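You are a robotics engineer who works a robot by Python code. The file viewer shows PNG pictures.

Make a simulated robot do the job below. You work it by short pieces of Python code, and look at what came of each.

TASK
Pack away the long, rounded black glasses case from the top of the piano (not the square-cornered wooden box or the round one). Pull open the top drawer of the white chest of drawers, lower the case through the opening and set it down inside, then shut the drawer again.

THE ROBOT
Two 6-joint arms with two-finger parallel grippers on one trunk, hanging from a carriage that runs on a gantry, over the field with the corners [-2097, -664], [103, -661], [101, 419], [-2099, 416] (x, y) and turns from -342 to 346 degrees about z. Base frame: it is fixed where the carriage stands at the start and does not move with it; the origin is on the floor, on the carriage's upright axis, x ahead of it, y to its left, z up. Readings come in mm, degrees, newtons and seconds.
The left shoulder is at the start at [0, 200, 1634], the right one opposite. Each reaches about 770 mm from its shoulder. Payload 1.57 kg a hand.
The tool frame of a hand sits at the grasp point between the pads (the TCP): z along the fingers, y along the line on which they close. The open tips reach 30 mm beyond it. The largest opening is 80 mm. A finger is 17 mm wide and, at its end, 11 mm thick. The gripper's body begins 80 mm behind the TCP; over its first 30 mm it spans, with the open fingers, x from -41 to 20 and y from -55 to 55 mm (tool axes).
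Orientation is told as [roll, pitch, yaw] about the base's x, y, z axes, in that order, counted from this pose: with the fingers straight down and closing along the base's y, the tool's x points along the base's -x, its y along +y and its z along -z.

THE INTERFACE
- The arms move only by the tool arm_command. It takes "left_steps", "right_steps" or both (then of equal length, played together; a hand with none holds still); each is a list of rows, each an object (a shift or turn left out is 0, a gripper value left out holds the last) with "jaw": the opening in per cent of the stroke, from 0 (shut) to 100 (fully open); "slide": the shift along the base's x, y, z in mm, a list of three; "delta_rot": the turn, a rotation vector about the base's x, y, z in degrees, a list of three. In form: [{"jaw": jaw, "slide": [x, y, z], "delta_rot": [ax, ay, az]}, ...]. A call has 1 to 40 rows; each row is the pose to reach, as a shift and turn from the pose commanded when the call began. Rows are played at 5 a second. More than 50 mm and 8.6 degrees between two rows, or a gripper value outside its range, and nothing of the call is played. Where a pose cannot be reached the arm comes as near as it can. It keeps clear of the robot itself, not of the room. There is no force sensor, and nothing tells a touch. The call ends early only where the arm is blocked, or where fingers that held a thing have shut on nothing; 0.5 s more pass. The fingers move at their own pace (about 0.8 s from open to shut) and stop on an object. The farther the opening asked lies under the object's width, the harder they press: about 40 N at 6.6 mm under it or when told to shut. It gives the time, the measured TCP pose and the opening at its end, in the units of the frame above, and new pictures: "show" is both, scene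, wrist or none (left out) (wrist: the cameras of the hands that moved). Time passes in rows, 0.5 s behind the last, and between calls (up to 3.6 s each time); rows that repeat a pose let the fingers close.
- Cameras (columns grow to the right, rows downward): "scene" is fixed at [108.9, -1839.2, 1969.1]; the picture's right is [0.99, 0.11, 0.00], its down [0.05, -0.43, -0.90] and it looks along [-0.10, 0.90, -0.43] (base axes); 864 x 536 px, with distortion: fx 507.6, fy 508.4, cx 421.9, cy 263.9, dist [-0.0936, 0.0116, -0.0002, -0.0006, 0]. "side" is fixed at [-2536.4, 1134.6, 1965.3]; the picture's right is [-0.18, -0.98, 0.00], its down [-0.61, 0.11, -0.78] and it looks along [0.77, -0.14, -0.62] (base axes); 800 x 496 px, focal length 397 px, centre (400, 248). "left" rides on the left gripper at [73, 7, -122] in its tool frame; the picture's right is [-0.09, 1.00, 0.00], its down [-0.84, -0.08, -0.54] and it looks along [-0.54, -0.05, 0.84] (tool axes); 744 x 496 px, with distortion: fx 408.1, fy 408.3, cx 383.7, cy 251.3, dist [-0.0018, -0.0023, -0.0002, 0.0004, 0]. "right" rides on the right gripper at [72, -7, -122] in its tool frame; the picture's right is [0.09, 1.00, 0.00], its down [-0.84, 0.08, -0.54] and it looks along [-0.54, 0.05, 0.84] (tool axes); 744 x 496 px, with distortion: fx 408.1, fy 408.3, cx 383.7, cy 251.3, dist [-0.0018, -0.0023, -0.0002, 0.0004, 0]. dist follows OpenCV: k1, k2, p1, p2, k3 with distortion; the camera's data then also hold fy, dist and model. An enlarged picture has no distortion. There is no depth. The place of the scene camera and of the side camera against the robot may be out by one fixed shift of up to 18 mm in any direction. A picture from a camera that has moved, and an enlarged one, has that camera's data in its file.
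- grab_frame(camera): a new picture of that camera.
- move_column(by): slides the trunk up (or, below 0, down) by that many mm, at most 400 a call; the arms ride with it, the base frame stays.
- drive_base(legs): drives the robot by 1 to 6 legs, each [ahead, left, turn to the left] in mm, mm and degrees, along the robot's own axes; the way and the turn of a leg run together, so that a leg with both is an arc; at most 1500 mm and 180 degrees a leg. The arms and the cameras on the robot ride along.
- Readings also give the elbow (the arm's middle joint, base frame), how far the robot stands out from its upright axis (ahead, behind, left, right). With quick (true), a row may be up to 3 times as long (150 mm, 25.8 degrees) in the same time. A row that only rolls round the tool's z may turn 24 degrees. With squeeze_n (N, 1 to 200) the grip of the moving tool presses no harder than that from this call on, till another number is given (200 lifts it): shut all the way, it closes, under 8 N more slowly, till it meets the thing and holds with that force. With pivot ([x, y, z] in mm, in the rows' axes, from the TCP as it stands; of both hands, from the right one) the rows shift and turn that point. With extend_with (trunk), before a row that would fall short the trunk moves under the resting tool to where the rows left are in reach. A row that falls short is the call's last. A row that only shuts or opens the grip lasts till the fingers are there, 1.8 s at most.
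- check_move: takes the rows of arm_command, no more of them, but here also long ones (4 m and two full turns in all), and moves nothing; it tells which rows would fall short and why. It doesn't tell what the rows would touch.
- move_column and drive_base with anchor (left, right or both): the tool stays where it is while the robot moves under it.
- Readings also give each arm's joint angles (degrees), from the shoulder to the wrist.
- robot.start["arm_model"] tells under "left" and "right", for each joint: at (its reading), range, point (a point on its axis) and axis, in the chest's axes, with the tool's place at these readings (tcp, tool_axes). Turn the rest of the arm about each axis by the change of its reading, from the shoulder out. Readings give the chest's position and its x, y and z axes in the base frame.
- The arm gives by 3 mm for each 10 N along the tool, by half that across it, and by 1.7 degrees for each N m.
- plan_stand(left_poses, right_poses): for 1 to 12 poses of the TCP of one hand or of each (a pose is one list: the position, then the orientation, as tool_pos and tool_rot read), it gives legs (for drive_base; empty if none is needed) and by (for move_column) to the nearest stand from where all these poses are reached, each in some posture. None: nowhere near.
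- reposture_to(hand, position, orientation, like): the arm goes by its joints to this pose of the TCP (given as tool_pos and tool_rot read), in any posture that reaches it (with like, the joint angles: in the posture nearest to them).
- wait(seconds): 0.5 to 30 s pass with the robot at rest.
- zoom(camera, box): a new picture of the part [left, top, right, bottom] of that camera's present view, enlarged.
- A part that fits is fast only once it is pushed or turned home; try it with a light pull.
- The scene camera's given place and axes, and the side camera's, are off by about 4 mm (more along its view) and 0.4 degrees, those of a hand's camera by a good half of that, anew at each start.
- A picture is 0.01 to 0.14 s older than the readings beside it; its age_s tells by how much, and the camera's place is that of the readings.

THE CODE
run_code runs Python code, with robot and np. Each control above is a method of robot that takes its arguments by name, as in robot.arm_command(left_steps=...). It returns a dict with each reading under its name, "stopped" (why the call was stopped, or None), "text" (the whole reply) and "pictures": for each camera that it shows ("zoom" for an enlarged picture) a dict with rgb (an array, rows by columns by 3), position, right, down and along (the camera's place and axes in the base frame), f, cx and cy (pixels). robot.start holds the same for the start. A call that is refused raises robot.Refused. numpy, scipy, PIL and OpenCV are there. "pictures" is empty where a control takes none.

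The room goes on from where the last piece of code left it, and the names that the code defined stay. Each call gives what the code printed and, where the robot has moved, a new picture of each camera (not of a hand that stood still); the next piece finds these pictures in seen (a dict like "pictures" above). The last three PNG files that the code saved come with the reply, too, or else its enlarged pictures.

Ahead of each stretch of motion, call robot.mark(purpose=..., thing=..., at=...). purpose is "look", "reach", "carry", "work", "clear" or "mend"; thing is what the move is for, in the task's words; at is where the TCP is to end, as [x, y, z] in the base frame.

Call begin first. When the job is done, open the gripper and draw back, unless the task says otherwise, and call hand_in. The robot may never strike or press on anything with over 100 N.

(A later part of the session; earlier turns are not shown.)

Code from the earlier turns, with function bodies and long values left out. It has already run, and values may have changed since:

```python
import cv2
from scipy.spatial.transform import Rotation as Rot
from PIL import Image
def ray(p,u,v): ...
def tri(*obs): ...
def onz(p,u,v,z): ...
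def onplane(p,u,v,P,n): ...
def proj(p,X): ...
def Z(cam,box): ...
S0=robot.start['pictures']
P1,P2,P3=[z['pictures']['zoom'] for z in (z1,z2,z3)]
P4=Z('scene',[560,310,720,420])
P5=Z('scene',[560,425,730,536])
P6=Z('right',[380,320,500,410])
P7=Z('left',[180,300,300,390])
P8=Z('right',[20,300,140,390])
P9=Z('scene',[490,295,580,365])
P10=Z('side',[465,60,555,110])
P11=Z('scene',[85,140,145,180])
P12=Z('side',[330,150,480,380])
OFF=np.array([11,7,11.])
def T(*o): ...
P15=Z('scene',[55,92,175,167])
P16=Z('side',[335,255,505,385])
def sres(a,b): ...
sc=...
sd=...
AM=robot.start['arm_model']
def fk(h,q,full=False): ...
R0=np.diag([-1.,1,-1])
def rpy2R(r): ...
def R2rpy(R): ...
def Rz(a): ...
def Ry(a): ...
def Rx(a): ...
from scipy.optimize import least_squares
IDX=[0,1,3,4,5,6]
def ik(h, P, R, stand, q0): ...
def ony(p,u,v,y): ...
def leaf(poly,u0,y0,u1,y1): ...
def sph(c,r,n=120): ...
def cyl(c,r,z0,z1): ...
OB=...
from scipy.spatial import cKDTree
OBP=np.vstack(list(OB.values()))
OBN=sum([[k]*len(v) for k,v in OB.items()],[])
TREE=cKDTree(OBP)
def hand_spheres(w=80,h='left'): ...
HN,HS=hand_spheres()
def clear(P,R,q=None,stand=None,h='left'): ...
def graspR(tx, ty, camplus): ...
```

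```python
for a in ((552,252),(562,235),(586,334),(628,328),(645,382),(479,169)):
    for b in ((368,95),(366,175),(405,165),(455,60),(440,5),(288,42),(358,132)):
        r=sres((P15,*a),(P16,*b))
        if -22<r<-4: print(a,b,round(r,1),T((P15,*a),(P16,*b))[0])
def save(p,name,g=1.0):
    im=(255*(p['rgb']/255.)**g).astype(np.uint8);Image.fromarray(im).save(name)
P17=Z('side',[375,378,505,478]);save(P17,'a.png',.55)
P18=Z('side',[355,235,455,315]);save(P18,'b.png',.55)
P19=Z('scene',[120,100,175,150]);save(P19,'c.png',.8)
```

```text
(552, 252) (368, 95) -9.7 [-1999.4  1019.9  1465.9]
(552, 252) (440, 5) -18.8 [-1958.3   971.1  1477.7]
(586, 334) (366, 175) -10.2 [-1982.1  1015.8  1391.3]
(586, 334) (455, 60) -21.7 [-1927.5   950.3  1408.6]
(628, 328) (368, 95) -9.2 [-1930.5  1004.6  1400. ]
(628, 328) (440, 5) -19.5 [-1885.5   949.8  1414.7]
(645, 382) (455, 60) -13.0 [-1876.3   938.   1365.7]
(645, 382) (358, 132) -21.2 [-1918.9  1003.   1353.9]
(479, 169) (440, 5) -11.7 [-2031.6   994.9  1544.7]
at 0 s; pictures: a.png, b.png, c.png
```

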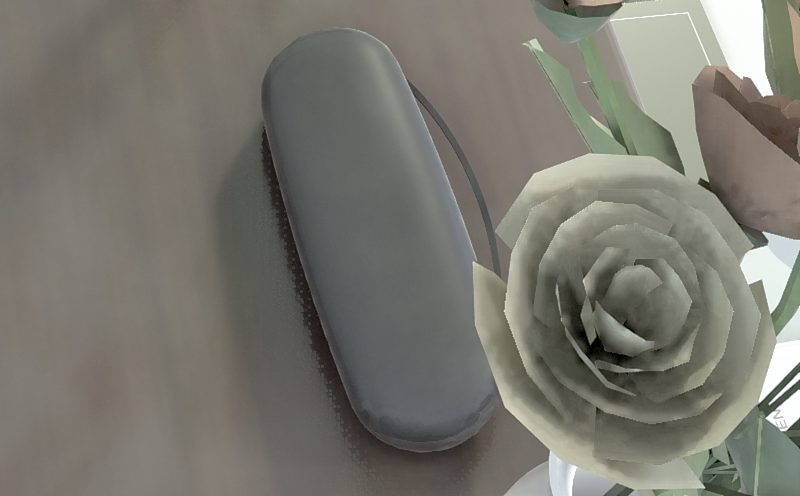

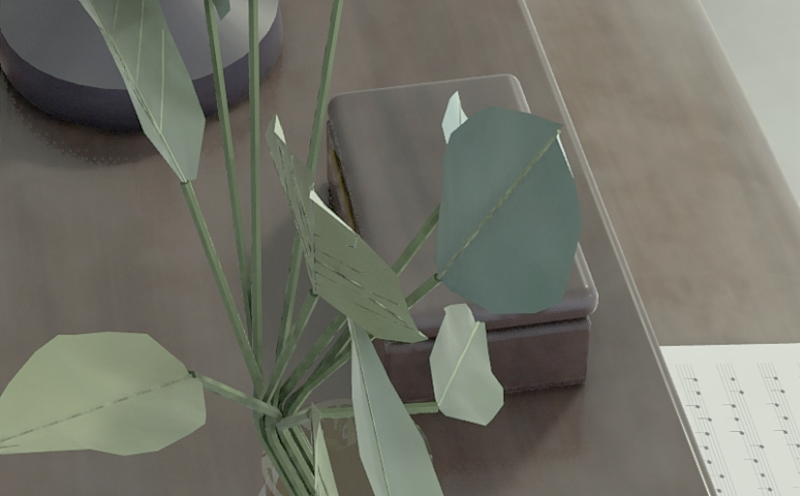

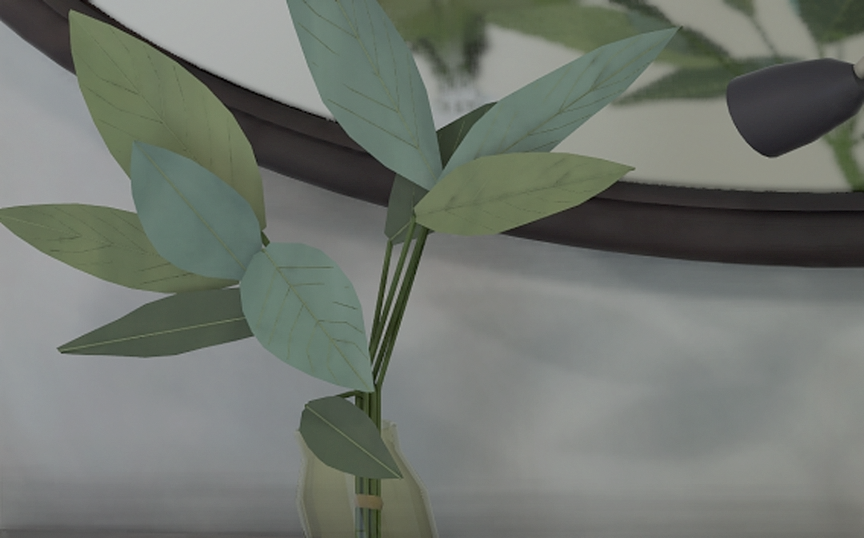

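```python
OB['D']=np.vstack([leaf([(479,169),(520,180),(558,220),(550,255),(505,248),(477,210)],479,y0,558,y1) for y0,y1 in ((1000,1020),(980,1010))])
OB['E']=np.vstack([leaf([(562,235),(600,238),(625,280),(628,328),(580,315),(547,275)],547,y0,628,y1) for y0,y1 in ((1010,950),(970,930))])
OBP=np.vstack(list(OB.values()));OBN=sum([[k]*len(v) for k,v in OB.items()],[]);TREE=cKDTree(OBP)
from scipy.spatial import ConvexHull
def case_pts(par):
    cx,cy,cz,yaw,L,W,H,rc,e=par
    out=[]
    for ph in np.linspace(-np.pi/2,np.pi/2,15):
        ins=e*(1-np.cos(ph));z=np.sign(ph)*(H/2-min(e,H/2))+min(e,H/2)*np.sin(ph)
        for k,(sx,sy) in enumerate(((1,1),(-1,1),(-1,-1),(1,-1))):
            for a in np.linspace(0,np.pi/2,8)+k*np.pi/2:
                out.append([sx*(L/2-rc)+(rc-ins)*np.cos(a),sy*(W/2-rc)+(rc-ins)*np.sin(a),z])
    return np.array(out)@Rz(yaw).T+[cx,cy,cz]
def projN(p,X):
    q=X-p['position'];c=np.c_[q@p['right'],q@p['down'],q@p['along']]
    return np.c_[p['cx']+p['f']*c[:,0]/c[:,2],p['cy']+p['f']*c[:,1]/c[:,2]],c[:,2].mean()
def sil_res(p,X,pts):
    uv,d=projN(p,X);E=ConvexHull(uv).equations
    return (np.array(pts)@E[:,:2].T+E[:,2]).max(1)*d/p['f']
o17=[(340,28),(300,38),(272,65),(261,100),(270,160),(300,250),(330,345),(355,415),(385,442),(425,452),(465,441),(494,412),(472,250),(445,175),(412,88),(385,45)]
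o11=[(238,270),(245,252),(275,241),(400,237),(520,242),(565,250),(581,275),(578,302),(555,316),(420,322),(290,316),(250,303)]
def f(par):
    X=case_pts(par)-OFF
    return np.r_[sil_res(P17,X,o17),sil_res(P11,X+[par9,0,0],o11)]
def g(x):
    global par9
    par9=x[9];return f(x[:9])
s=least_squares(g,[-2168,1006,1246,0,165,62,36,27,14,0],diff_step=None,x_scale=1)
print(s.x,np.abs(s.fun).max())
CASE=s.x[:9]
```

```text
[-2161.3  1006.6  1245.3     3.4   165.     61.8    32.2    32.3    13.9
   -14. ] 1.4434750429313157
at 0 s; pictures: none, as the robot has not moved
```

```python
CC=np.array([-2165,1007,1245.]);CY=3.0
def gR(tx,ty,cp=1): return Rz(CY)@graspR(tx,ty,cp)
Rg=gR(17,7);Pg=CC-19*Rg[:,2]
print(Pg)
def test(stand,wps,h='left',q0=None):
    best=None
    for q00 in ([q0] if q0 is not None else ([20,50,0,40,160,100,90],[20,50,0,40,-160,100,90],[20,50,0,40,160,100,-90],[20,50,0,40,-160,100,-90])):
        r=ik(h,*wps[0],stand,q00)
        if best is None or r[1]<best[1]: best=r
    q=best[0]
    for P,R in wps:
        q,e,m=ik(h,P,R,stand,q)
        print('  ',P,q,round(e,1),round(m,1),clear(P,R,q,stand,h))
    return q
wps=[(Pg,Rg),(Pg+[6,-5,22],gR(17,12)),(Pg+[8,-25,38],gR(17,18)),(Pg+[10,-70,48],gR(17,24)),(Pg+[12,-110,55],gR(17,26)),(Pg+[12,-140,55],gR(17,28))]
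for st in ([-2090,410,1634,55],[-2090,380,1634,55],[-2090,360,1634,45],[-2050,350,1634,45],[-2090,320,1634,20],[-2090,300,1634,0]):
    print(st);test(st,wps)
```

```text
[-2159.3  1005.1  1263. ]
[-2090, 410, 1634, 55]
   [-2159.3  1005.1  1263. ] [ 15.6  48.4   0.   54.2 161.2 102.2 -70.6] 0.0 2.8 (np.float64(1.9), 'wrist', 'D')
   [-2153.3  1000.1  1285. ] [ 13.9  44.1   0.   67.5 158.7 106.7 -71.1] 0.0 5.3 (np.float64(4.0), 'wrist', 'D')
   [-2151.3   980.1  1301. ] [ 11.4  37.2   0.   83.9 155.1 110.8 -71.8] 0.0 4.2 (np.float64(28.0), 'wrist', 'D')
   [-2149.3   935.1  1311. ] [  6.9  27.4   0.  102.8 150.  115.  -71.9] 0.9 0.0 (np.float64(62.9), 'body', 'r3')
   [-2147.3   895.1  1318. ] [  2.3  19.3   0.  114.5 146.1 115.  -70.8] 14.8 0.0 (np.float64(69.3), 'body', 'r3')
   [-2147.3   865.1  1318. ] [ -1.5  13.2   0.  122.1 143.3 115.  -69. ] 18.8 0.0 (np.float64(80.3), 'finger', 'ink')
[-2090, 380, 1634, 55]
   [-2159.3  1005.1  1263. ] [ 16.7  59.9   0.   29.8 161.7  89.6 -67.6] 0.0 2.3 (np.float64(1.9), 'wrist', 'D')
   [-2153.3  1000.1  1285. ] [ 15.1  51.4   0.   52.5 159.4  99.1 -69.5] 0.0 4.6 (np.float64(4.0), 'wrist', 'D')
   [-2151.3   980.1  1301. ] [ 13.   42.6   0.   73.1 156.1 105.4 -70.8] 0.0 7.9 (np.float64(28.0), 'wrist', 'D')
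   [-2149.3   935.1  1311. ] [  9.   31.9   0.   94.7 151.5 111.2 -71.4] 0.0 3.8 (np.float64(62.9), 'body', 'r3')
   [-2147.3   895.1  1318. ] [  5.2  25.2   0.  107.2 148.1 115.  -71.6] 4.0 0.0 (np.float64(69.3), 'body', 'r3')
   [-2147.3   865.1  1318. ] [  1.8  19.    0.  115.5 145.2 115.  -70.4] 9.6 0.0 (np.float64(80.3), 'finger', 'ink')
[-2090, 360, 1634, 45]
   [-2159.3  1005.1  1263. ] [ 28.9  53.5   0.   43.6 161.6  95.9 -72. ] 0.0 2.4 (np.float64(1.9), 'wrist', 'D')
   [-2153.3  1000.1  1285. ] [ 27.3  47.7   0.   60.3 159.4 102.1 -73. ] 0.0 4.6 (np.float64(4.0), 'wrist', 'D')
   [-2151.3   980.1  1301. ] [ 25.3  39.8   0.   78.8 156.3 107.1 -74. ] 0.0 7.7 (np.float64(28.0), 'wrist', 'D')
   [-2149.3   935.1  1311. ] [ 21.5  29.3   0.   99.5 152.  112.2 -74.5] 0.0 2.8 (np.float64(62.9), 'body', 'r3')
   [-2147.3   895.1  1318. ] [ 17.9  22.3   0.  111.8 148.6 115.  -74.5] 6.0 0.0 (np.float64(69.3), 'body', 'r3')
   [-2147.3   865.1  1318. ] [ 14.6  16.    0.  120.  145.9 115.  -73.3] 10.5 0.0 (np.float64(80.3), 'finger', 'ink')
[-2050, 350, 1634, 45]
   [-2159.3  1005.1  1263. ] [ 33.6  53.6   0.   43.4 161.8  94.3 -76.4] 0.0 2.2 (np.float64(1.9), 'wrist', 'D')
   [-2153.3  1000.1  1285. ] [ 32.3  47.5   0.   60.7 160.  100.7 -77.5] 0.0 4.0 (np.float64(4.0), 'wrist', 'D')
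   [-2151.3   980.1  1301. ] [ 30.7  39.3   0.   79.6 157.6 105.7 -78.6] 0.0 6.4 (np.float64(28.0), 'wrist', 'D')
   [-2149.3   935.1  1311. ] [ 27.7  28.6   0.  100.9 154.1 110.6 -79.4] 0.0 4.4 (np.float64(62.9), 'body', 'r3')
   [-2147.3   895.1  1318. ] [ 24.9  22.1   0.  113.6 151.4 115.  -80.1] 0.8 0.0 (np.float64(69.3), 'body', 'r3')
   [-2147.3   865.1  1318. ] [ 22.4  15.8   0.  122.1 149.2 115.  -79.2] 4.7 0.0 (np.float64(80.3), 'finger', 'ink')
[-2090, 320, 1634, 20]
   [-2159.3  1005.1  1263. ] [ 62.1  46.7   0.   57.7 161.7 100.3 -82. ] 0.0 2.3 (np.float64(1.9), 'wrist', 'D')
   [-2153.3  1000.1  1285. ] [ 60.8  42.2   0.   71.3 160.2 104.6 -82.6] 0.0 3.8 (np.float64(4.0), 'wrist', 'D')
   [-2151.3   980.1  1301. ] [ 59.5  35.1   0.   88.  158.2 108.2 -83.4] 0.0 5.8 (np.float64(28.0), 'wrist', 'D')
   [-2149.3   935.1  1311. ] [ 57.   24.7   0.  107.9 155.2 112.1 -84. ] 0.0 2.9 (np.float64(62.9), 'body', 'r3')
   [-2147.3   895.1  1318. ] [ 54.6  17.7   0.  120.3 152.8 115.  -84.4] 3.5 0.0 (np.float64(69.3), 'body', 'r3')
   [-2147.3   865.1  1318. ] [ 52.4  11.4   0.  128.6 151.  115.  -83.6] 5.7 0.0 (np.float64(80.3), 'finger', 'ink')
[-2090, 300, 1634, 0]
   [-2159.3  1005.1  1263. ] [ 90.3  47.6   0.   55.8 162.6  96.9 -89.4] 0.0 1.4 (np.float64(1.9), 'wrist', 'D')
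   [-2153.3  1000.1  1285. ] [ 89.4  42.7   0.   70.4 161.9 101.6 -90.1] 0.0 2.1 (np.float64(4.0), 'wrist', 'D')
   [-2151.3   980.1  1301. ] [ 88.9  35.2   0.   87.7 161.1 105.3 -91.1] 0.0 2.9 (np.float64(28.0), 'wrist', 'D')
   [-2149.3   935.1  1311. ] [ 88.2  24.6   0.  108.2 160.  109.1 -92.2] 0.0 4.0 (np.float64(62.9), 'body', 'r3')
   [-2147.3   895.1  1318. ] [ 87.5  18.    0.  120.9 158.9 113.1 -93.4] 0.0 1.9 (np.float64(69.3), 'body', 'r3')
   [-2147.3   865.1  1318. ] [ 87.1  12.1   0.  129.5 158.4 113.7 -93.5] 0.0 1.3 (np.float64(80.3), 'finger', 'ink')
at 0 s; pictures: none, as the robot has not moved
```

```python
CC=np.array([-2178,1006,1245.])
Rg=gR(19,7);Pg=CC-19*Rg[:,2]
ST=[-2090,285,1634,0]
wps=[(Pg,Rg),(Pg+[6,-5,22],gR(19,12)),(Pg+[10,-25,40],gR(19,18)),(Pg+[20,-70,55],gR(19,24)),(Pg+[28,-120,60],gR(19,27))]
qpre=test(ST,wps)
Ppre,Rpre=wps[-1]
q0=np.array(robot.start['left_joint angles'])
a=fk('left',q0)[0];b=fk('left',qpre)[0]
for t in np.linspace(0,1,11):
    p=fk('left',q0+(qpre-q0)*t)[0];u=(b-a)/np.linalg.norm(b-a)
    print(p+[0,0,1634],round(np.linalg.norm(np.cross(p-a,u))))
print(Ppre-[ST[0],ST[1],0],R2rpy(Rpre))
```

```text
[-2171.7  1004.1  1262.8] [ 90.8  52.3   0.   45.5 160.7  91.5 -88.3] 0.0 3.3 (np.float64(7.2), 'wrist', 'D')
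   [-2165.7   999.1  1284.8] [ 90.   46.    0.   63.1 160.2  97.6 -89.7] 0.0 3.8 (np.float64(7.6), 'wrist', 'D')
   [-2161.7   979.1  1302.8] [ 89.4  38.    0.   82.2 159.4 102.6 -91. ] 0.0 4.6 (np.float64(29.6), 'wrist', 'D')
   [-2151.7   934.1  1317.8] [ 87.5  27.5   0.  104.2 157.7 108.2 -91.9] 0.0 6.3 (np.float64(61.5), 'body', 'r3')
   [-2143.7   884.1  1322.8] [ 85.5  18.5   0.  120.3 155.8 112.5 -92.5] 0.0 2.5 (np.float64(78.2), 'body', 'r3')
[ 335.7  -16.7 1044.8] 0
[ 467.   -15.8 1085.7] 128
[ 589.6   68.4 1170.5] 295
[ 649.5  225.3 1273.1] 443
[ 617.4  411.4 1364. ] 517
[ 501.9  574.2 1420.4] 500
[ 342.   678.  1434.4] 408
[ 184.3  715.1 1413.7] 280
[  61.9  700.6 1376.4] 157
[ -14.9  656.6 1342. ] 64
[ -53.7  599.1 1322.8] 0
[ -53.7  599.1 1322.8] [ -28.3  -16.9 -168.1]
at 0 s; pictures: none, as the robot has not moved
```

```python
def show(r):
    for k in ('stopped','clock','left_tool_pos','left_tool_rot','left_gripper_width','left_joint angles','left_elbow','right_tool_pos','right_tool_rot','right_gripper_width','right_joint angles','robot x, y, heading','chest position','trunk travel left (down, up)'):
        print(k,r.get(k))
robot.mark(purpose='reach',thing='black glasses case',at=[-2144,884,1323])
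try:
    r=robot.reposture_to(hand='left',position=[float(v) for v in Ppre-[ST[0],ST[1],0]],orientation=[float(v) for v in R2rpy(Rpre)],like=[float(v) for v in qpre])
    print(r['text'])
except robot.Refused as e: print('refused',e)
```

```text
clock: 5.8
left_tool_pos: [-53.6, 598.3, 1322.3]
left_tool_rot: [-28.3, -16.8, -168.1]
left_gripper_width: 80.2
left_joint angles: [85.4, 18.7, 0.0, 120.3, 155.7, 112.7, -92.5]
left_elbow: [9.8, 329.3, 1354.6]
right_tool_pos: [320.2, -348.1, 1000.2]
right_tool_rot: [0.0, 0.0, 0.0]
right_gripper_width: 79.9
right_joint angles: [24.9, 29.7, 0.0, 25.3, 0.0, -55.0, -24.9]
right_elbow: [161.0, -273.4, 1387.3]
trunk travel left (down, up): [-633.0, 3.0]
robot x, y, heading: [-2.1, 0.7, 0.0]
stands out: [369.0, 94.0, 659.0, 403.0]
chest position: [-0.5, 0.4, 1633.6]
chest axes: [[1.0, 0.0, 0.0], [0.0, 1.0, 0.0], [0.0, 0.0, 1.0]]
at 6 s; pictures: scene, left, side
```

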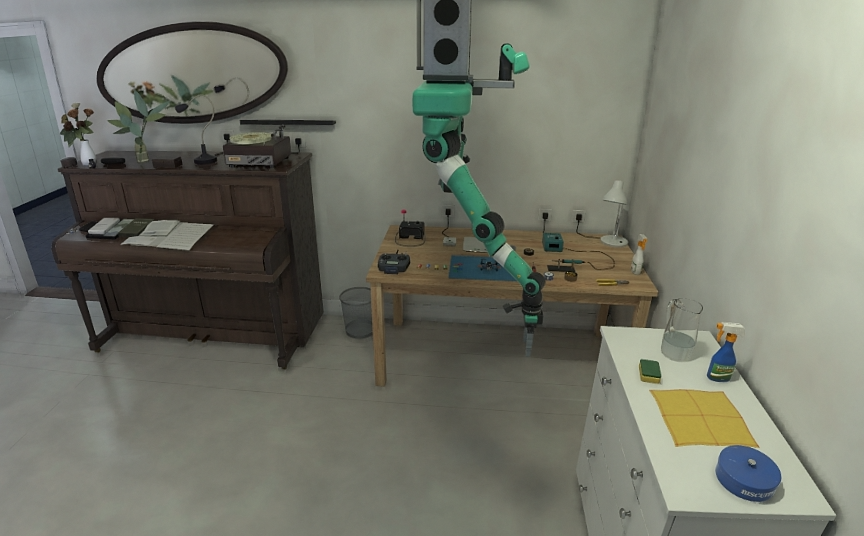

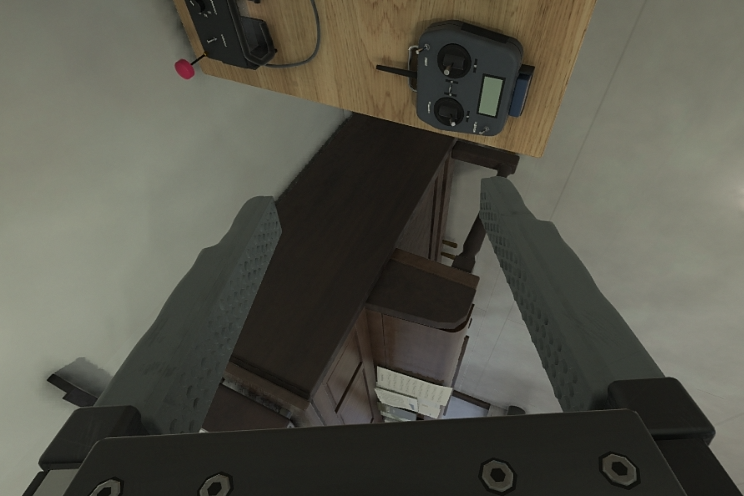

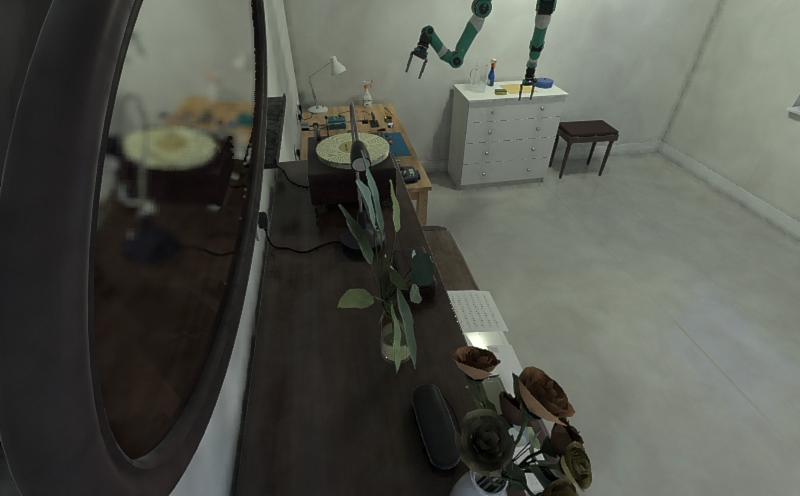

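```python
robot.mark(purpose='reach',thing='black glasses case',at=[-2144,884,1323])
r=robot.drive_base(legs=[[-1490,0,0],[-597,284,0]])
print(r['text'])
```

```text
clock: 16.6
left_tool_pos: [-2150.4, 879.5, 1322.2]
left_tool_rot: [-28.3, -16.9, -167.9]
left_gripper_width: 80.2
left_joint angles: [85.4, 18.7, 0.0, 120.3, 155.6, 112.7, -92.4]
left_elbow: [-2088.2, 607.3, 1358.1]
right_tool_pos: [-1777.2, -68.9, 1000.6]
right_tool_rot: [0.0, 0.0, -0.1]
right_gripper_width: 79.9
right_joint angles: [24.9, 29.7, 0.0, 25.3, 0.0, -55.0, -24.9]
right_elbow: [-1936.0, 2.8, 1388.9]
trunk travel left (down, up): [-633.0, 3.0]
robot x, y, heading: [-2100.8, 277.1, 0.1]
stands out: [369.0, 94.0, 658.0, 403.0]
chest position: [-2098.6, 279.1, 1633.2]
chest axes: [[1.0, -0.0014, 0.0], [0.0014, 1.0, -0.0001], [0.0, 0.0001, 1.0]]
cut short: leg 2
at 17 s; pictures: scene, right, left, side
```

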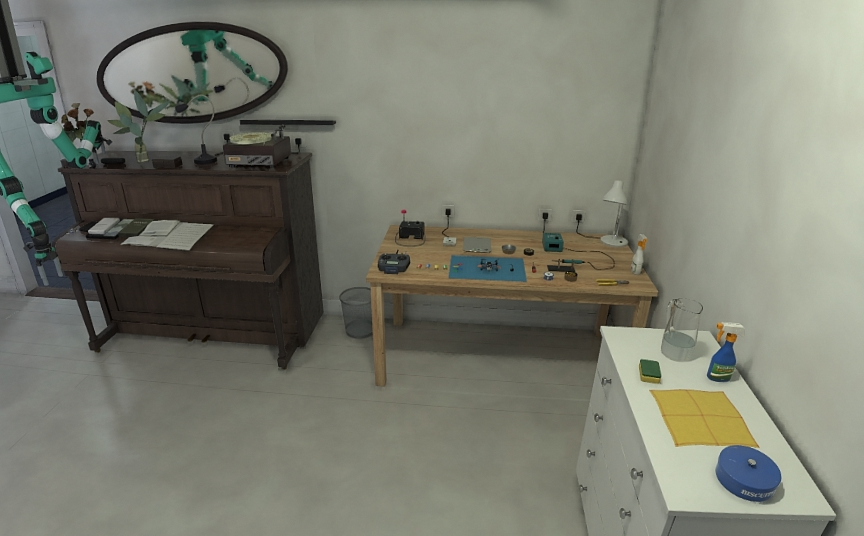

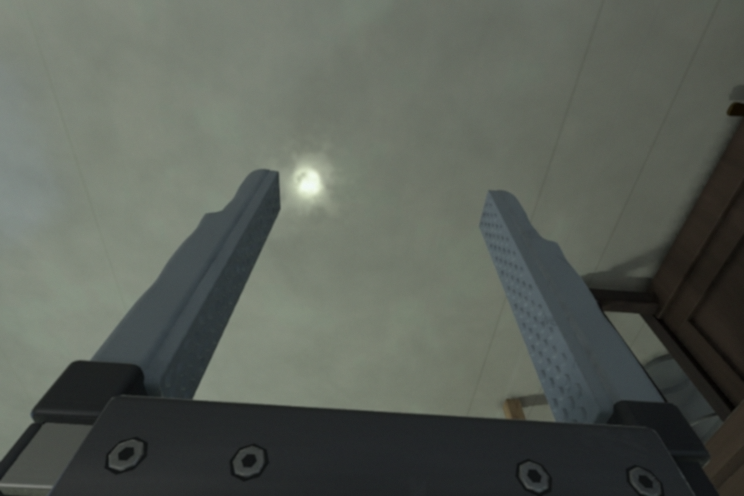

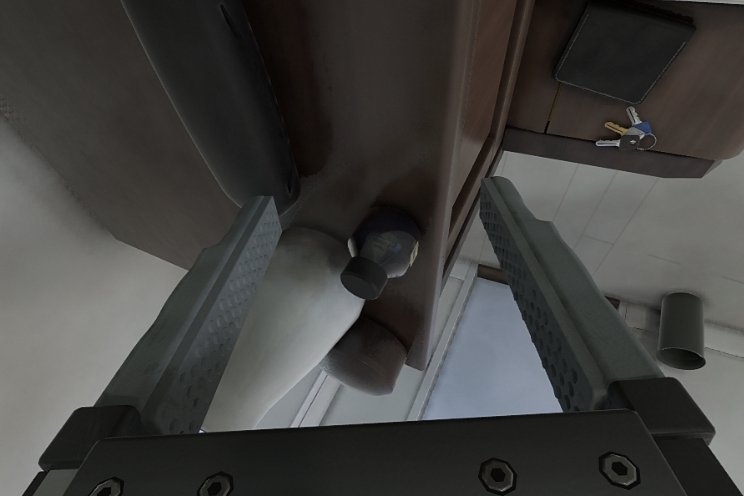

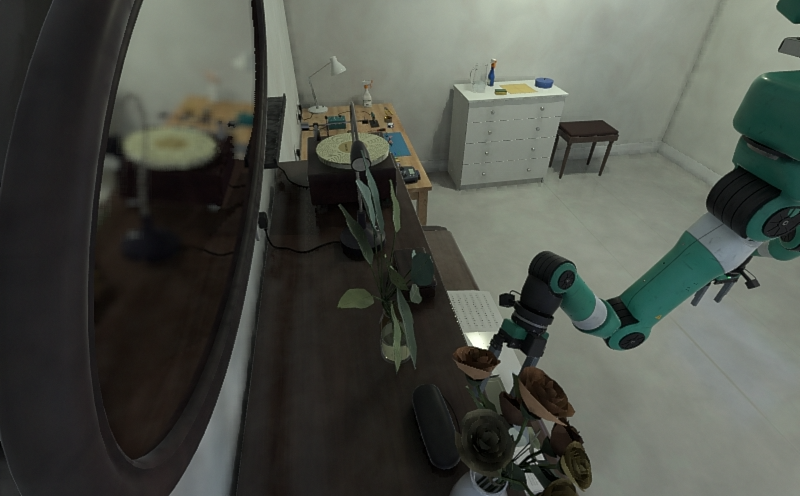

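```python
L1=seen['left'];rA=r
def overlay(p,X,name,g=.6,pts=(),sc=1):
    im=(255*(p['rgb']/255.)**g).astype(np.uint8).copy()
    if sc!=1: im=cv2.resize(im,None,fx=sc,fy=sc,interpolation=cv2.INTER_CUBIC)
    if X is not None:
        uv,_=projN(p,X);h=ConvexHull(uv).vertices
        cv2.polylines(im,[np.round(uv[h]*sc).astype(np.int32)],True,(255,0,0),1)
    for P in pts:
        u=proj(p,P)*sc;cv2.circle(im,(int(round(u[0])),int(round(u[1]))),2,(255,255,0),-1)
    Image.fromarray(im).save(name)
def tips(r,h='left'):
    P=np.array(r[h+'_tool_pos']);R=rpy2R(r[h+'_tool_rot']);w=r[h+'_gripper_width']/2
    return [P+R@np.array([x,s*y,30]) for s in (-1,1) for x in (-8.5,8.5) for y in (w,w+11)]+[P-225*R[:,2]]
edge=[[x,886,1229] for x in range(-2480,-2000,40)]
overlay(L1,case_pts(CASE),'a.png',pts=tips(r)[:-1]+edge+[[-2480,1366,1229]],sc=1.5)
P20=Z('side',[470,235,630,375]);overlay(P20,None,'b.png',pts=[t-OFF for t in tips(r)])
P21=Z('scene',[55,110,145,180]);overlay(P21,case_pts(CASE)-OFF,'c.png',pts=[t-OFF for t in tips(r)])
```

```text
at 17 s; pictures: a.png, b.png, c.png
```

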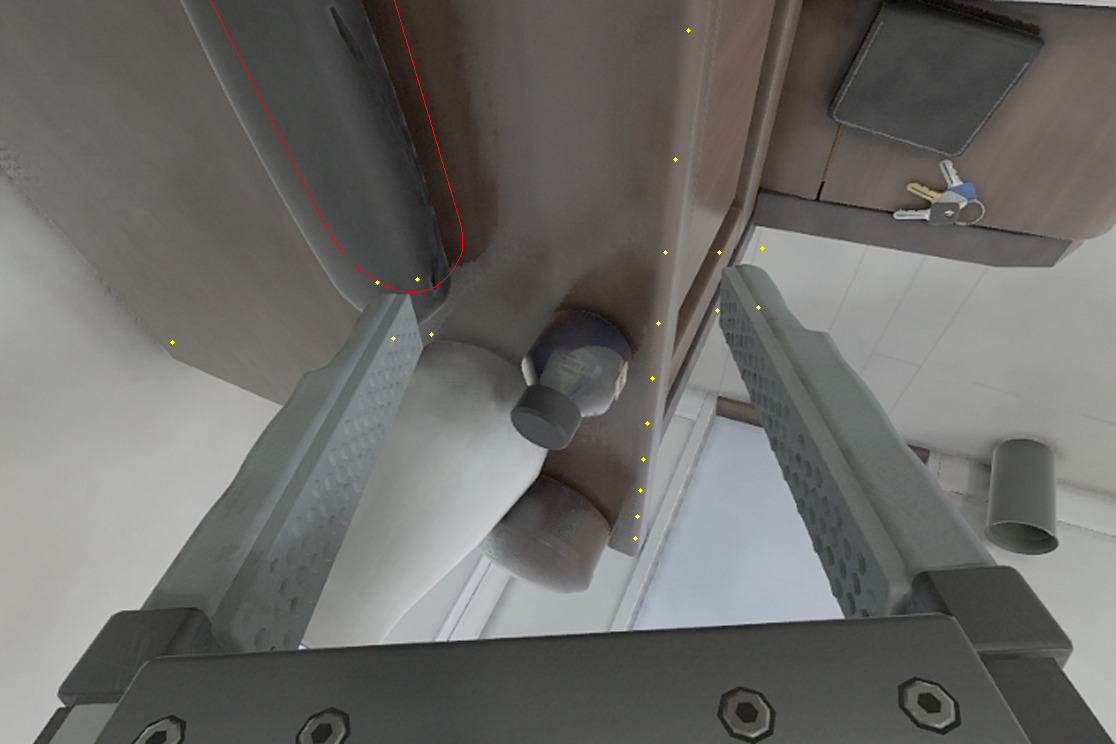

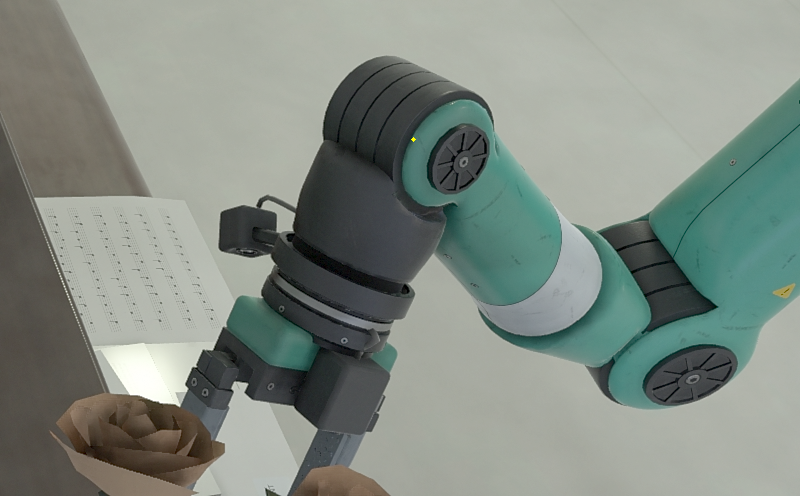

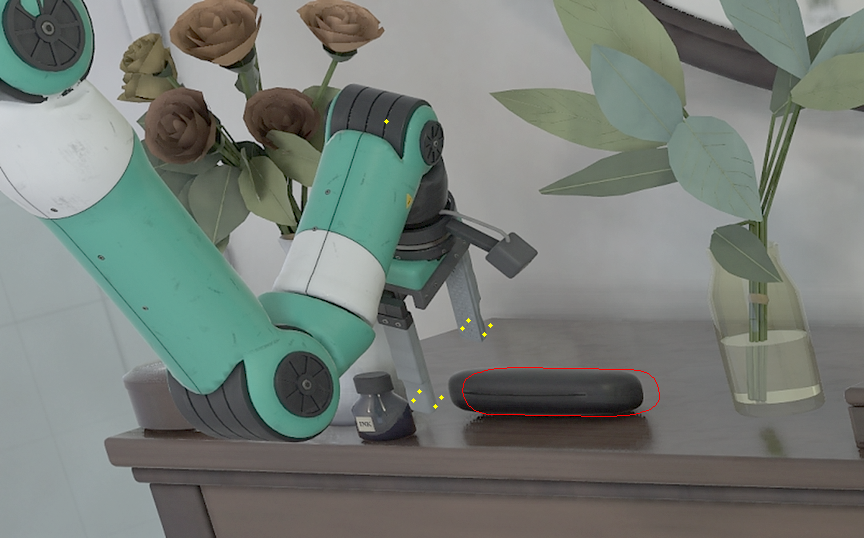

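```python
P22=Z('side',[740,190,800,250])
P23=Z('left',[310,190,450,400]);save(P23,'b.png',.6);save(P22,'a.png',.7)
P24=Z('left',[200,140,320,260]);save(P24,'c.png',.5)
```

```text
at 17 s; pictures: b.png, a.png, c.png
```

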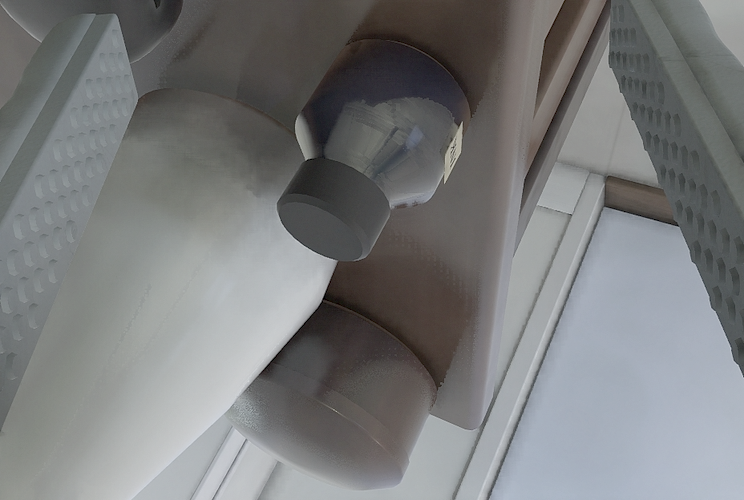

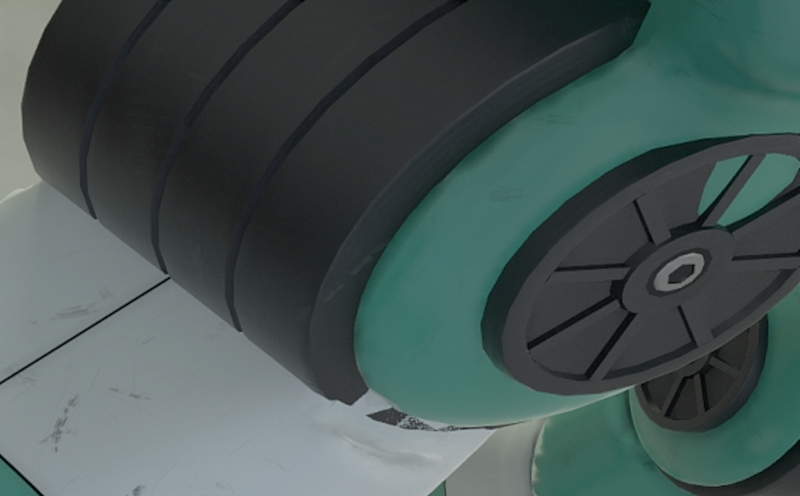

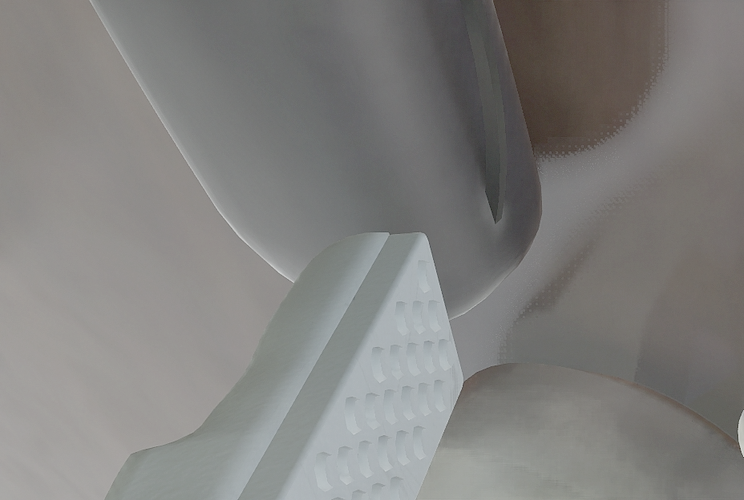

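```python
def corr(p,d,w):
    # shift d (base axes), turn w (deg, camera axes)
    B=np.c_[p['right'],p['down'],p['along']]@Rot.from_rotvec(np.radians(w)).as_matrix()
    q=dict(p);q.update(position=np.array(p['position'])+d,right=B[:,0],down=B[:,1],along=B[:,2]);return q
def corrh(p,d,w):
    return corr(p,np.c_[p['right'],p['down'],p['along']]@d,w)
def joints(r,h):
    q=r[h+'_joint angles'];m=AM[h];R=np.eye(3);t=np.zeros(3);out=[]
    C=np.array(r['chest axes']).T;c=np.array(r['chest position'])
    for i in range(7):
        p=np.array(m['point'][i]);a=np.array(m['axis'][i],float)
        out.append((C@(R@p+t)+c,C@R@a))
        if np.linalg.norm(a)<.5: continue
        Ri=Rot.from_rotvec(a/np.linalg.norm(a)*np.radians(q[i]-m['at'][i])).as_matrix()
        t=R@(p-Ri@p)+t;R=R@Ri
    return out,C@(R@np.array(m['tcp'])+t)+c
J,tc=joints(rA,'left');print(tc,rA['left_tool_pos'])
PL=np.array(rA['left_tool_pos']);RL=rpy2R(rA['left_tool_rot'])
def rr(p,u,v,X):
    o,d=ray(p,u,v);e=X-o;return e-(e@d)*d
oL=[(182/1.5,0),(240/1.5,115/1.5),(300/1.5,225/1.5),(362/1.5,0),(400/1.5,110/1.5),(432/1.5,210/1.5)]
o24=[(90,0),(150,105),(215,205),(245,243),(293,281),(452,318),(495,288),(530,250),(542,205),(530,145),(493,0)]
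def cams(x):
    sc=lambda p:corr(p,x[0:3]+x[3:6],x[6:9]);sd=lambda p:corr(p,x[0:3]+x[9:12],x[12:15]);lf=lambda p:corrh(p,x[15:18],x[18:21]);rt=lambda p:corrh(p,x[21:24],x[24:27])
    return sc,sd,lf,rt
def tie(*o):
    X,_=tri(*o);return np.concatenate([rr(*a,X) for a in o])
EXTRA=[]
def BA(x,v=False):
    sc,sd,lf,rt=cams(x);hw=x[27:30];tipz=x[30];cp=x[31:40]
    R={}
    R['prior']=np.r_[x[0:3]/10,x[3:6]/4,x[6:9]/.3,x[9:12]/4,x[12:15]/.3,x[15:18]/2,x[18:21]/.2,x[21:24]/2,x[24:27]/.2,(tipz-30)/2]
    W=PL-225*RL[:,2]
    R['caps']=np.r_[rr(sd(P20),463,162,W-hw[0]*J[5][1]*np.sign(J[5][1][0])),rr(sc(P21),434,143,W+hw[0]*J[5][1]*np.sign(J[5][1][0])),
       .5*rr(sd(P20),693,379,J[3][0]-hw[1]*J[3][1]),.5*rr(sc(P21),307,384,J[3][0]+hw[1]*J[3][1]),
       .5*rr(sd(P22),681,272,J[1][0]-hw[2]*J[1][1]),.5*rr(sc(P21),48,29,J[1][0]+hw[2]*J[1][1])]/1.5
    z=1000.2-tipz
    R['tips0']=np.r_[rr(sc(P9),375,468,np.array([320.2,-393.7,z])),rr(sc(P9),359,354,np.array([320.2,-302.7,z])),rr(sd(P10),584,379,np.array([320.2,-393.7,z])),rr(sd(P10),484,386,np.array([320.2,-302.7,z]))]/2
    R['tips1']=np.r_[rr(sc(P21),425,408,PL+RL@[0,45.5,tipz]),rr(sc(P21),474,337,PL+RL@[0,-45.5,tipz])]/2.5
    R['tipsL']=np.r_[rr(lf(L1),277.5,213,PL+RL@[0,-40.1,tipz]),rr(lf(L1),480.5,196,PL+RL@[0,40.1,tipz])]/.7
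    PR=np.array(robot.start['right_tool_pos']);RR=rpy2R(robot.start['right_tool_rot'])
    R['tipsR']=np.r_[rr(rt(S0['right']),280,190,PR+RR@[0,-40,tipz]),rr(rt(S0['right']),484,208,PR+RR@[0,40,tipz])]/.7
    R['ties']=np.r_[tie((lf(P23),320,228),(sc(P11),103,250)),tie((lf(P23),477,430),(sc(P21),104,436))/2,tie((lf(L1),117,239),(sc(P11),316,150))/2,
       tie((sc(P15),386,213),(sd(P16),309,459)),tie((sc(P15),429,301),(sd(P16),382,438)),tie((sc(P15),439,86),(sd(P16),85,203)),tie((sc(P15),284,229),(sd(P2),372,170)),tie((sc(P15),795,186),(sd(P12),369,65))]/1.2
    R['knobs']=np.r_[tie((sc(P4),248,336),(sd(P3),315,180),(rt(P6),387,272)),tie((sc(P5),366,226),(sd(P3),504,167),(rt(P8),315,246)),tie((rt(P6),370,340),(lf(P7),361,305),(sc(P4),279,338)),tie((sc(P4),228,76),(sd(P3),223,136)),tie((sc(P5),533,403),(sd(P3),604,111))]/1.5
    X=case_pts(cp)
    R['case']=np.r_[sil_res(sd(P17),X,o17),sil_res(sc(P11),X,o11)*.7,sil_res(lf(L1),X,oL),sil_res(lf(P24),X,o24)]
    for i,fn in enumerate(EXTRA): R['x%d'%i]=fn(x,X)
    if v:
        for k in R: print(k,R[k])
    return np.concatenate(list(R.values()))
x0=np.r_[OFF,np.zeros(24),40,50,60,30,CASE]
sol=least_squares(BA,x0,max_nfev=60);XB=sol.x
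BA(XB,True);print(XB[:27]);print(XB[27:31],XB[31:])
```

```text
[-2151.5   878.3  1322.9] [-2150.4, 879.5, 1322.2]
prior [ 0.8  0.4  1.   1.  -0.2  0.2  0.7  0.2 -0.1 -0.7  0.4  0.2  0.  -0.2
 -0.1  0.2 -1.1  0.4  0.3  0.5 -0.4 -0.1  0.8  1.4 -0.6  0.2 -0.4 -1.1]
caps [ 0.7  0.5  0.3  0.5  0.3 -0.7 -0.2 -0.1 -0.1 -0.2 -0.3 -0.2 -0.3  0.1
 -0.4 -0.3 -0.2  0.2]
tips0 [ 0.3 -0.  -0.   0.5  0.   0.1  0.4  0.7  0.2  0.5  0.6  0.5]
tips1 [0.  0.1 0.3 0.1 0.2 0.4]
tipsL [-0.2 -0.8 -0.6 -0.2  0.8  0.3]
tipsR [ 0.3  1.  -0.1  0.2 -1.3 -0.3]
ties [-0.  -0.   0.   0.   0.  -0.  -0.1 -0.   0.4  0.1  0.  -0.4 -0.  -0.
  0.   0.   0.  -0.  -0.2 -0.2 -0.1  0.2  0.2  0.1 -0.  -0.  -0.   0.
  0.   0.   0.1  0.1  0.1 -0.1 -0.1 -0.1  0.3  0.2  0.1 -0.3 -0.2 -0.1
 -0.  -0.  -0.   0.   0.   0. ]
knobs [ 0.6 -0.1  0.1 -0.4 -0.7 -0.2 -0.2  0.9  0.1  0.1  0.2  0.2 -0.3 -0.2
 -0.5  0.2 -0.   0.2  0.1 -0.3  0.   0.5  0.4  0.3 -0.6 -0.  -0.3 -0.2
 -0.1 -0.3  0.2  0.1  0.3  0.1  0.1  0.1 -0.1 -0.1 -0.1]
case [ 0.  -0.6 -0.3  0.1  1.5 -0.  -1.   0.1  0.4 -0.4 -0.7  0.   0.3  0.2
 -0.5  0.5 -0.1  1.   0.1  0.1 -1.1  0.3 -0.1  1.2  0.7  0.3 -0.9 -0.2
 -1.2 -0.3 -0.3 -0.3  0.2 -0.1  0.8  0.5 -0.1  0.3  0.3  0.9 -0.1  0.3
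  0.1 -0.9  0.4]
[ 7.6  3.7  9.9  3.9 -0.9  1.   0.2  0.1 -0.  -2.7  1.5  0.6  0.  -0.
 -0.   0.4 -2.2  0.8  0.1  0.1 -0.1 -0.2  1.5  2.9 -0.1  0.  -0.1]
[35.6 47.  56.6 27.7] [-2171.9  1006.9  1254.5     3.3   165.1    61.6    34.5    32.3    18.5]
at 17 s; pictures: none, as the robot has not moved
```

```python
sc,sd,lf,rt=cams(XB)
print('corner',tri((lf(P23),477,430),(sc(P21),104,436)),tri((lf(L1),117,239),(sc(P11),316,150)))
print('inkcap',tri((lf(P23),320,228),(sc(P11),103,250)))
for z in (1230,1234,1238):
    print(z,onz(sc(P1),400,420,z),onz(sd(P12),528,410,z),onz(lf(L1),452,130,z),'back',onz(sc(P1),324,329,z),onz(sd(P12),68,490,z))
def T2(a,b): return tri((sc(a[0]),*a[1:]),(sd(b[0]),*b[1:]))
for n,a,b in (('A',(P15,386,213),(P16,309,459)),('Ab',(P15,540,255),(P16,293,183)),('B',(P15,429,301),(P16,382,438)),('Dtip',(P19,134,142),(P18,562,130)),('Dbase',(P19,255,270),(P18,438,277)),
 ('r1',(P15,284,229),(P2,372,170)),('r2',(P15,293,291),(P2,410,180)),('r3',(P15,259,284),(P2,512,128)),('roseR',(P1,220,128),(P2,405,92)),('big',(P1,134,130),(P2,615,185)),('dark',(P1,178,188),(P2,520,235)),('vase',(P1,201,272),(P2,443,450)),('glass',(P15,632,434),(P16,305,303))):
    print(n,*T2(a,b))
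for a in ((131,185),(138,225),(160,256),(195,274),(232,281),(241,290),(270,243),(310,245),(374,391),(270,350)):
    print(a,[(b,T2((P19,*a),(P18,*b))[0]) for b in ((575,185),(582,230),(570,275),(555,305),(530,312),(500,312),(470,300),(438,277),(457,92),(440,207),(443,130)) if T2((P19,*a),(P18,*b))[1][0]<2.5])
```

```text
corner (array([-2488.1,   880.9,  1236.2]), array([0.9, 0.9])) (array([-2499.5,  1369.4,  1232.9]), array([0.1, 0.1]))
inkcap (array([-2252.5,   914.2,  1288.1]), array([0., 0.]))
1230 [-2049.1   903.6  1230. ] [-1977.2   886.1  1230. ] [-2169.7   883.   1230. ] back [-2503.9  1376.4  1230. ] [-1990.3  1365.4  1230. ]
1234 [-2037.5   889.   1234. ] [-1980.2   887.4  1234. ] [-2166.7   881.9  1234. ] back [-2489.9  1359.3  1234. ] [-1993.2  1364.2  1234. ]
1238 [-2025.9   874.4  1238. ] [-1983.2   888.8  1238. ] [-2163.6   880.8  1238. ] back [-2475.9  1342.2  1238. ] [-1996.1  1363.   1238. ]
A [-2213.9  1087.7  1493.3] [0.4 0.4]
Ab [-2048.   1065.9  1461.2] [0.6 0.6]
B [-2160.8  1047.1  1418.8] [0. 0.]
Dtip [-2036.6   996.2  1549.9] [0.5 0.5]
Dbase [-2003.   1023.8  1471.5] [1.8 1.8]
r1 [-2248.6   997.3  1492.1] [0.4 0.4]
r2 [-2228.6   964.9  1441.6] [1.5 1.5]
r3 [-2217.4   910.9  1457.1] [0.3 0.3]
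roseR [-2256.8   993.8  1561.9] [0.3 0.3]
big [-2315.3   930.5  1567.4] [0.5 0.5]
dark [-2293.3   945.9  1497.8] [0.6 0.6]
vase [-2329.2   980.6  1389.2] [2.3 2.3]
glass [-1986.   1050.4  1296.1] [1.2 1.2]
(131, 185) [((582, 230), array([-2046.2,   993.5,  1524.2])), ((470, 300), array([-2068.3,  1027.3,  1520.8]))]
(138, 225) [((570, 275), array([-2044.9,   993.4,  1503.1])), ((555, 305), array([-2052. ,  1000.5,  1501. ])), ((530, 312), array([-2055.3,  1007.2,  1500.9]))]
(160, 256) [((570, 275), array([-2030.2,   987.9,  1487.3])), ((555, 305), array([-2037.5,   995.2,  1485. ])), ((530, 312), array([-2040.8,  1002.1,  1484.9]))]
(195, 274) [((582, 230), array([-2003. ,   977.2,  1479.1])), ((570, 275), array([-2013.5,   985.9,  1475.4])), ((530, 312), array([-2024.3,  1000.4,  1472.9])), ((500, 312), array([-2026.7,  1007.9,  1473.3]))]
(232, 281) [((575, 185), array([-1978.4,   973.4,  1475.9])), ((470, 300), array([-2011.6,  1014.9,  1467.2]))]
(241, 290) [((575, 185), array([-1973. ,   971.8,  1471.1])), ((470, 300), array([-2006.4,  1013.7,  1462.3]))]
(270, 243) []
(310, 245) [((457, 92), array([-1946.6,  1004.4,  1492.2])), ((443, 130), array([-1955.8,  1012.8,  1488.6]))]
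(374, 391) [((438, 277), array([-1933.9,  1008.3,  1405. ]))]
(270, 350) [((582, 230), array([-1958.4,   964.1,  1438.2])), ((530, 312), array([-1981.2,   989.2,  1431. ])), ((500, 312), array([-1983.6,   997.3,  1431.4]))]
at 17 s; pictures: none, as the robot has not moved
```

```python
OB['D']=np.vstack([leaf([(479,169),(520,180),(558,220),(550,255),(505,248),(477,210)],479,y0,558,y1) for y0,y1 in ((1012,1020),(992,995))])
OBP=np.vstack(list(OB.values()))+[-6,3,6.5];OBN=sum([[k]*len(v) for k,v in OB.items()],[])
ink=np.vstack([cyl((-2252.5,914),24,1236,1266),cyl((-2252.5,914),14,1268,1288)]);OBP=np.vstack([OBP,ink]);OBN+=['ink']*len(ink)
TREE=cKDTree(OBP)
HS[HN.index('wrist'),3]=43
CASE=XB[31:40].copy();CASE[2]=1254;CY=3.3;ZT=1235.5
CE=ConvexHull(case_pts(CASE)).equations
FP=np.array([[x,s*y,z] for x in (-8.5,0,8.5) for s in (-1,1) for y in (40,45.5,51) for z in (28.5,20,10,0,-10,-20)])
def fclear(P,R):
    X=FP@R.T+P;d=(X@CE[:,:3].T+CE[:,3]).max(1)
    return round(d[FP[:,1]<0].min(),1),round(d[FP[:,1]>0].min(),1),round(X[:,2].min()-ZT,1)
from scipy.interpolate import PchipInterpolator
def path(wps,ns):
    # wps incl. the start; ns rows per stretch
    t=np.r_[0,np.cumsum(ns)];Rs=wps[0][1]
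    V=np.array([np.r_[P,Rot.from_matrix(R@Rs.T).as_rotvec()] for P,R in wps])
    f=PchipInterpolator(t,V)
    return [(f(k)[:3],Rot.from_rotvec(f(k)[3:]).as_matrix()@Rs) for k in range(1,t[-1]+1)]
def rows(start,poses,jaw=None):
    out=[]
    for i,(P,R) in enumerate(poses):
        d={'slide':[float(v) for v in P-start[0]],'delta_rot':[float(v) for v in np.degrees(Rot.from_matrix(R@start[1].T).as_rotvec())]}
        j=jaw[i] if isinstance(jaw,(list,tuple)) else jaw
        if j is not None: d['jaw']=float(j)
        out.append(d)
    return out
def pose(r,h): return np.array(r[h+'_tool_pos']),rpy2R(r[h+'_tool_rot'])
def stand(r): return list(r['chest position'])+[r['robot x, y, heading'][2]]
CC=CASE[:3]+Rz(CY)@[-12,0,0]
Rg=gR(18.5,5.5);Pg=CC-18.5*Rg[:,2]
cur=pose(rA,'left');ST=stand(rA)
W=[cur,(Pg+[12,-72,42],gR(19,25)),(Pg+[5,-30,32],gR(19,20)),(Pg+[2,-6,18],gR(18.5,12)),(Pg,Rg)]
pp=path(W,[3,3,3,4]);q=rA['left_joint angles']
for P,R in pp:
    q,e,m=ik('left',P,R,ST,q);print(P,q,round(e,1),round(m,1),*clear(P,R,q,ST),*fclear(P,R))
print(robot.check_move(left_steps=rows(cur,pp))['text'])
```

```text
[-2156.6   898.6  1319.4] [ 86.3  21.5   0.  114.5 156.5 110.1 -91.9] 0.0 4.9 67.7 finger ink 54.9 102.4 34.5
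[-2161.9   916.4  1316.5] [ 87.4  24.4   0.  108.9 157.4 107.9 -91.7] 0.0 6.6 55.8 finger ink 43.3 84.7 32.0
[-2165.9   932.9  1313.5] [ 88.2  27.2   0.  103.2 158.  106.  -91.4] 0.0 6.0 47.9 finger ink 33.8 68.5 29.5
[-2168.8   948.5  1310.4] [ 88.7  30.3   0.   97.2 158.6 104.2 -91.1] 0.0 5.4 43.6 finger ink 28.0 53.6 27.1
[-2171.2   962.9  1307.1] [ 89.1  33.7   0.   90.6 159.  102.7 -90.8] 0.0 5.0 42.7 finger ink 23.3 40.1 24.9
[-2172.9   974.9  1303.5] [ 89.5  37.    0.   83.9 159.3 101.4 -90.5] 0.0 4.7 43.8 finger ink 18.3 29.3 22.6
[-2174.2   985.   1299.1] [ 89.8  40.5   0.   76.6 159.8 100.2 -90.2] 0.0 4.2 32.9 body B 14.2 20.5 20.0
[-2175.1   993.7  1294.3] [ 90.1  44.5   0.   68.3 160.4  98.7 -89.9] 0.0 3.6 22.5 body B 12.3 13.5 17.2
[-2175.9   998.9  1289.5] [ 90.3  47.7   0.   61.  160.8  97.3 -89.5] 0.0 3.2 18.5 wrist D 11.1 10.1 14.3
[-2176.6  1001.3  1284.9] [ 90.4  50.2   0.   55.2 161.   95.9 -89.2] 0.0 3.0 15.2 wrist D 10.0 9.3 11.2
[-2177.1  1003.2  1280.4] [ 90.5  52.7   0.   49.2 161.1  94.2 -88.7] 0.0 2.9 11.2 wrist D 9.8 9.0 8.1
[-2177.6  1004.4  1275.9] [ 90.6  55.1   0.   43.2 161.2  92.3 -88.1] 0.0 2.8 8.4 wrist D 9.8 9.0 4.9
[-2177.9  1004.9  1271.5] [ 90.6  57.2   0.   37.6 161.3  90.2 -87.4] 0.0 2.7 7.7 wrist D 9.4 9.4 1.5
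every row is in reach
at 17 s; pictures: scene, side
```

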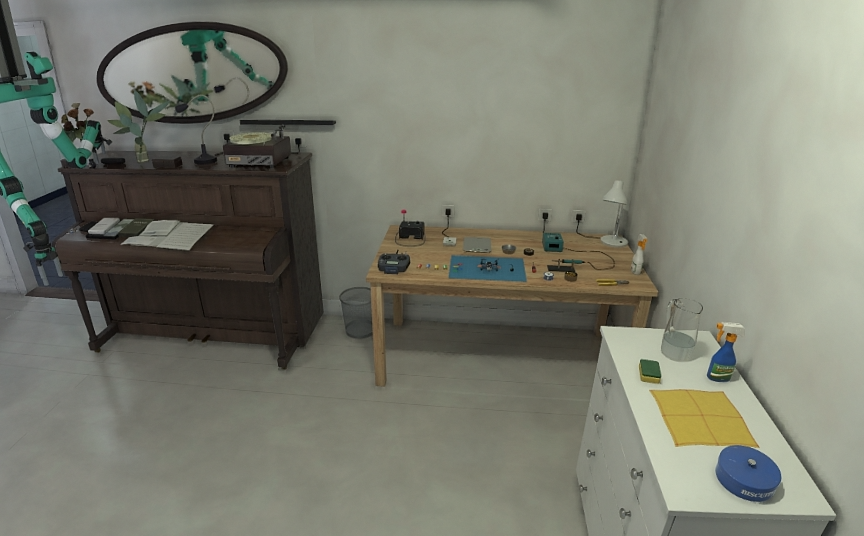

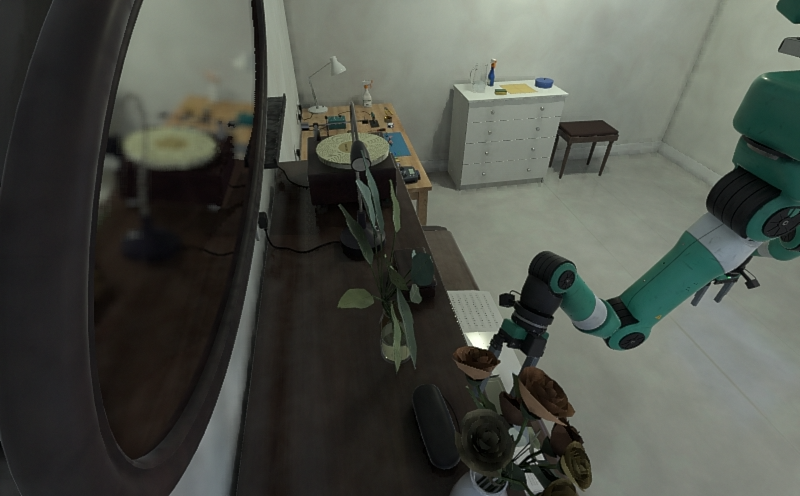

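```python
CC=CASE[:3]+Rz(CY)@[-16,0,0]
Rg=gR(18,6);Pg=CC-19*Rg[:,2]
W=[cur,(Pg+[14,-72,42],gR(19,25)),(Pg+[6,-30,32],gR(18.5,20)),(Pg+[2,-9,21],gR(18,14))]
pp=path(W,[3,3,3])
robot.mark(purpose='reach',thing='black glasses case',at=[float(v) for v in Pg])
r=robot.arm_command(left_steps=rows(cur,pp),show='wrist');print(r['text']);print(pp[-1][0],R2rpy(pp[-1][1]))
cmdL=pp[-1];rB=r
L2=robot.grab_frame(camera='left')['pictures']['left']
overlay(lf(L2),case_pts(CASE),'a.png',sc=1.5,g=.5)
P25=Z('side',[380,260,560,480]);overlay(sd(P25),case_pts(CASE),'b.png',pts=tips(r))
P26=Z('scene',[80,105,165,180]);overlay(sc(P26),case_pts(CASE),'c.png',pts=tips(r))
```

```text
clock: 18.8
left_tool_pos: [-2180.3, 994.8, 1294.0]
left_tool_rot: [-14.6, -17.6, -172.5]
left_gripper_width: 80.2
left_joint angles: [91.3, 44.9, 0.0, 67.6, 161.2, 98.7, -91.1]
left_elbow: [-2106.3, 719.5, 1441.7]
right_tool_pos: [-1777.6, -68.6, 1000.7]
right_tool_rot: [0.0, 0.0, -0.1]
right_gripper_width: 79.9
right_joint angles: [24.9, 29.7, 0.0, 25.3, 0.0, -55.0, -25.0]
right_elbow: [-1936.0, 2.8, 1388.9]
left joints allow a turn about the tool's z of: [80.0, -260.0]
trunk travel left (down, up): [-633.0, 3.0]
robot x, y, heading: [-2101.2, 277.2, 0.1]
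stands out: [369.0, 104.0, 772.0, 403.0]
chest position: [-2099.0, 279.2, 1633.2]
chest axes: [[1.0, -0.0014, 0.0], [0.0014, 1.0, 0.0001], [0.0, -0.0001, 1.0]]
[-2179.9   995.4  1293. ] [ -14.7  -17.4 -172.2]
at 19 s; pictures: scene, left, side, a.png, b.png, c.png
```

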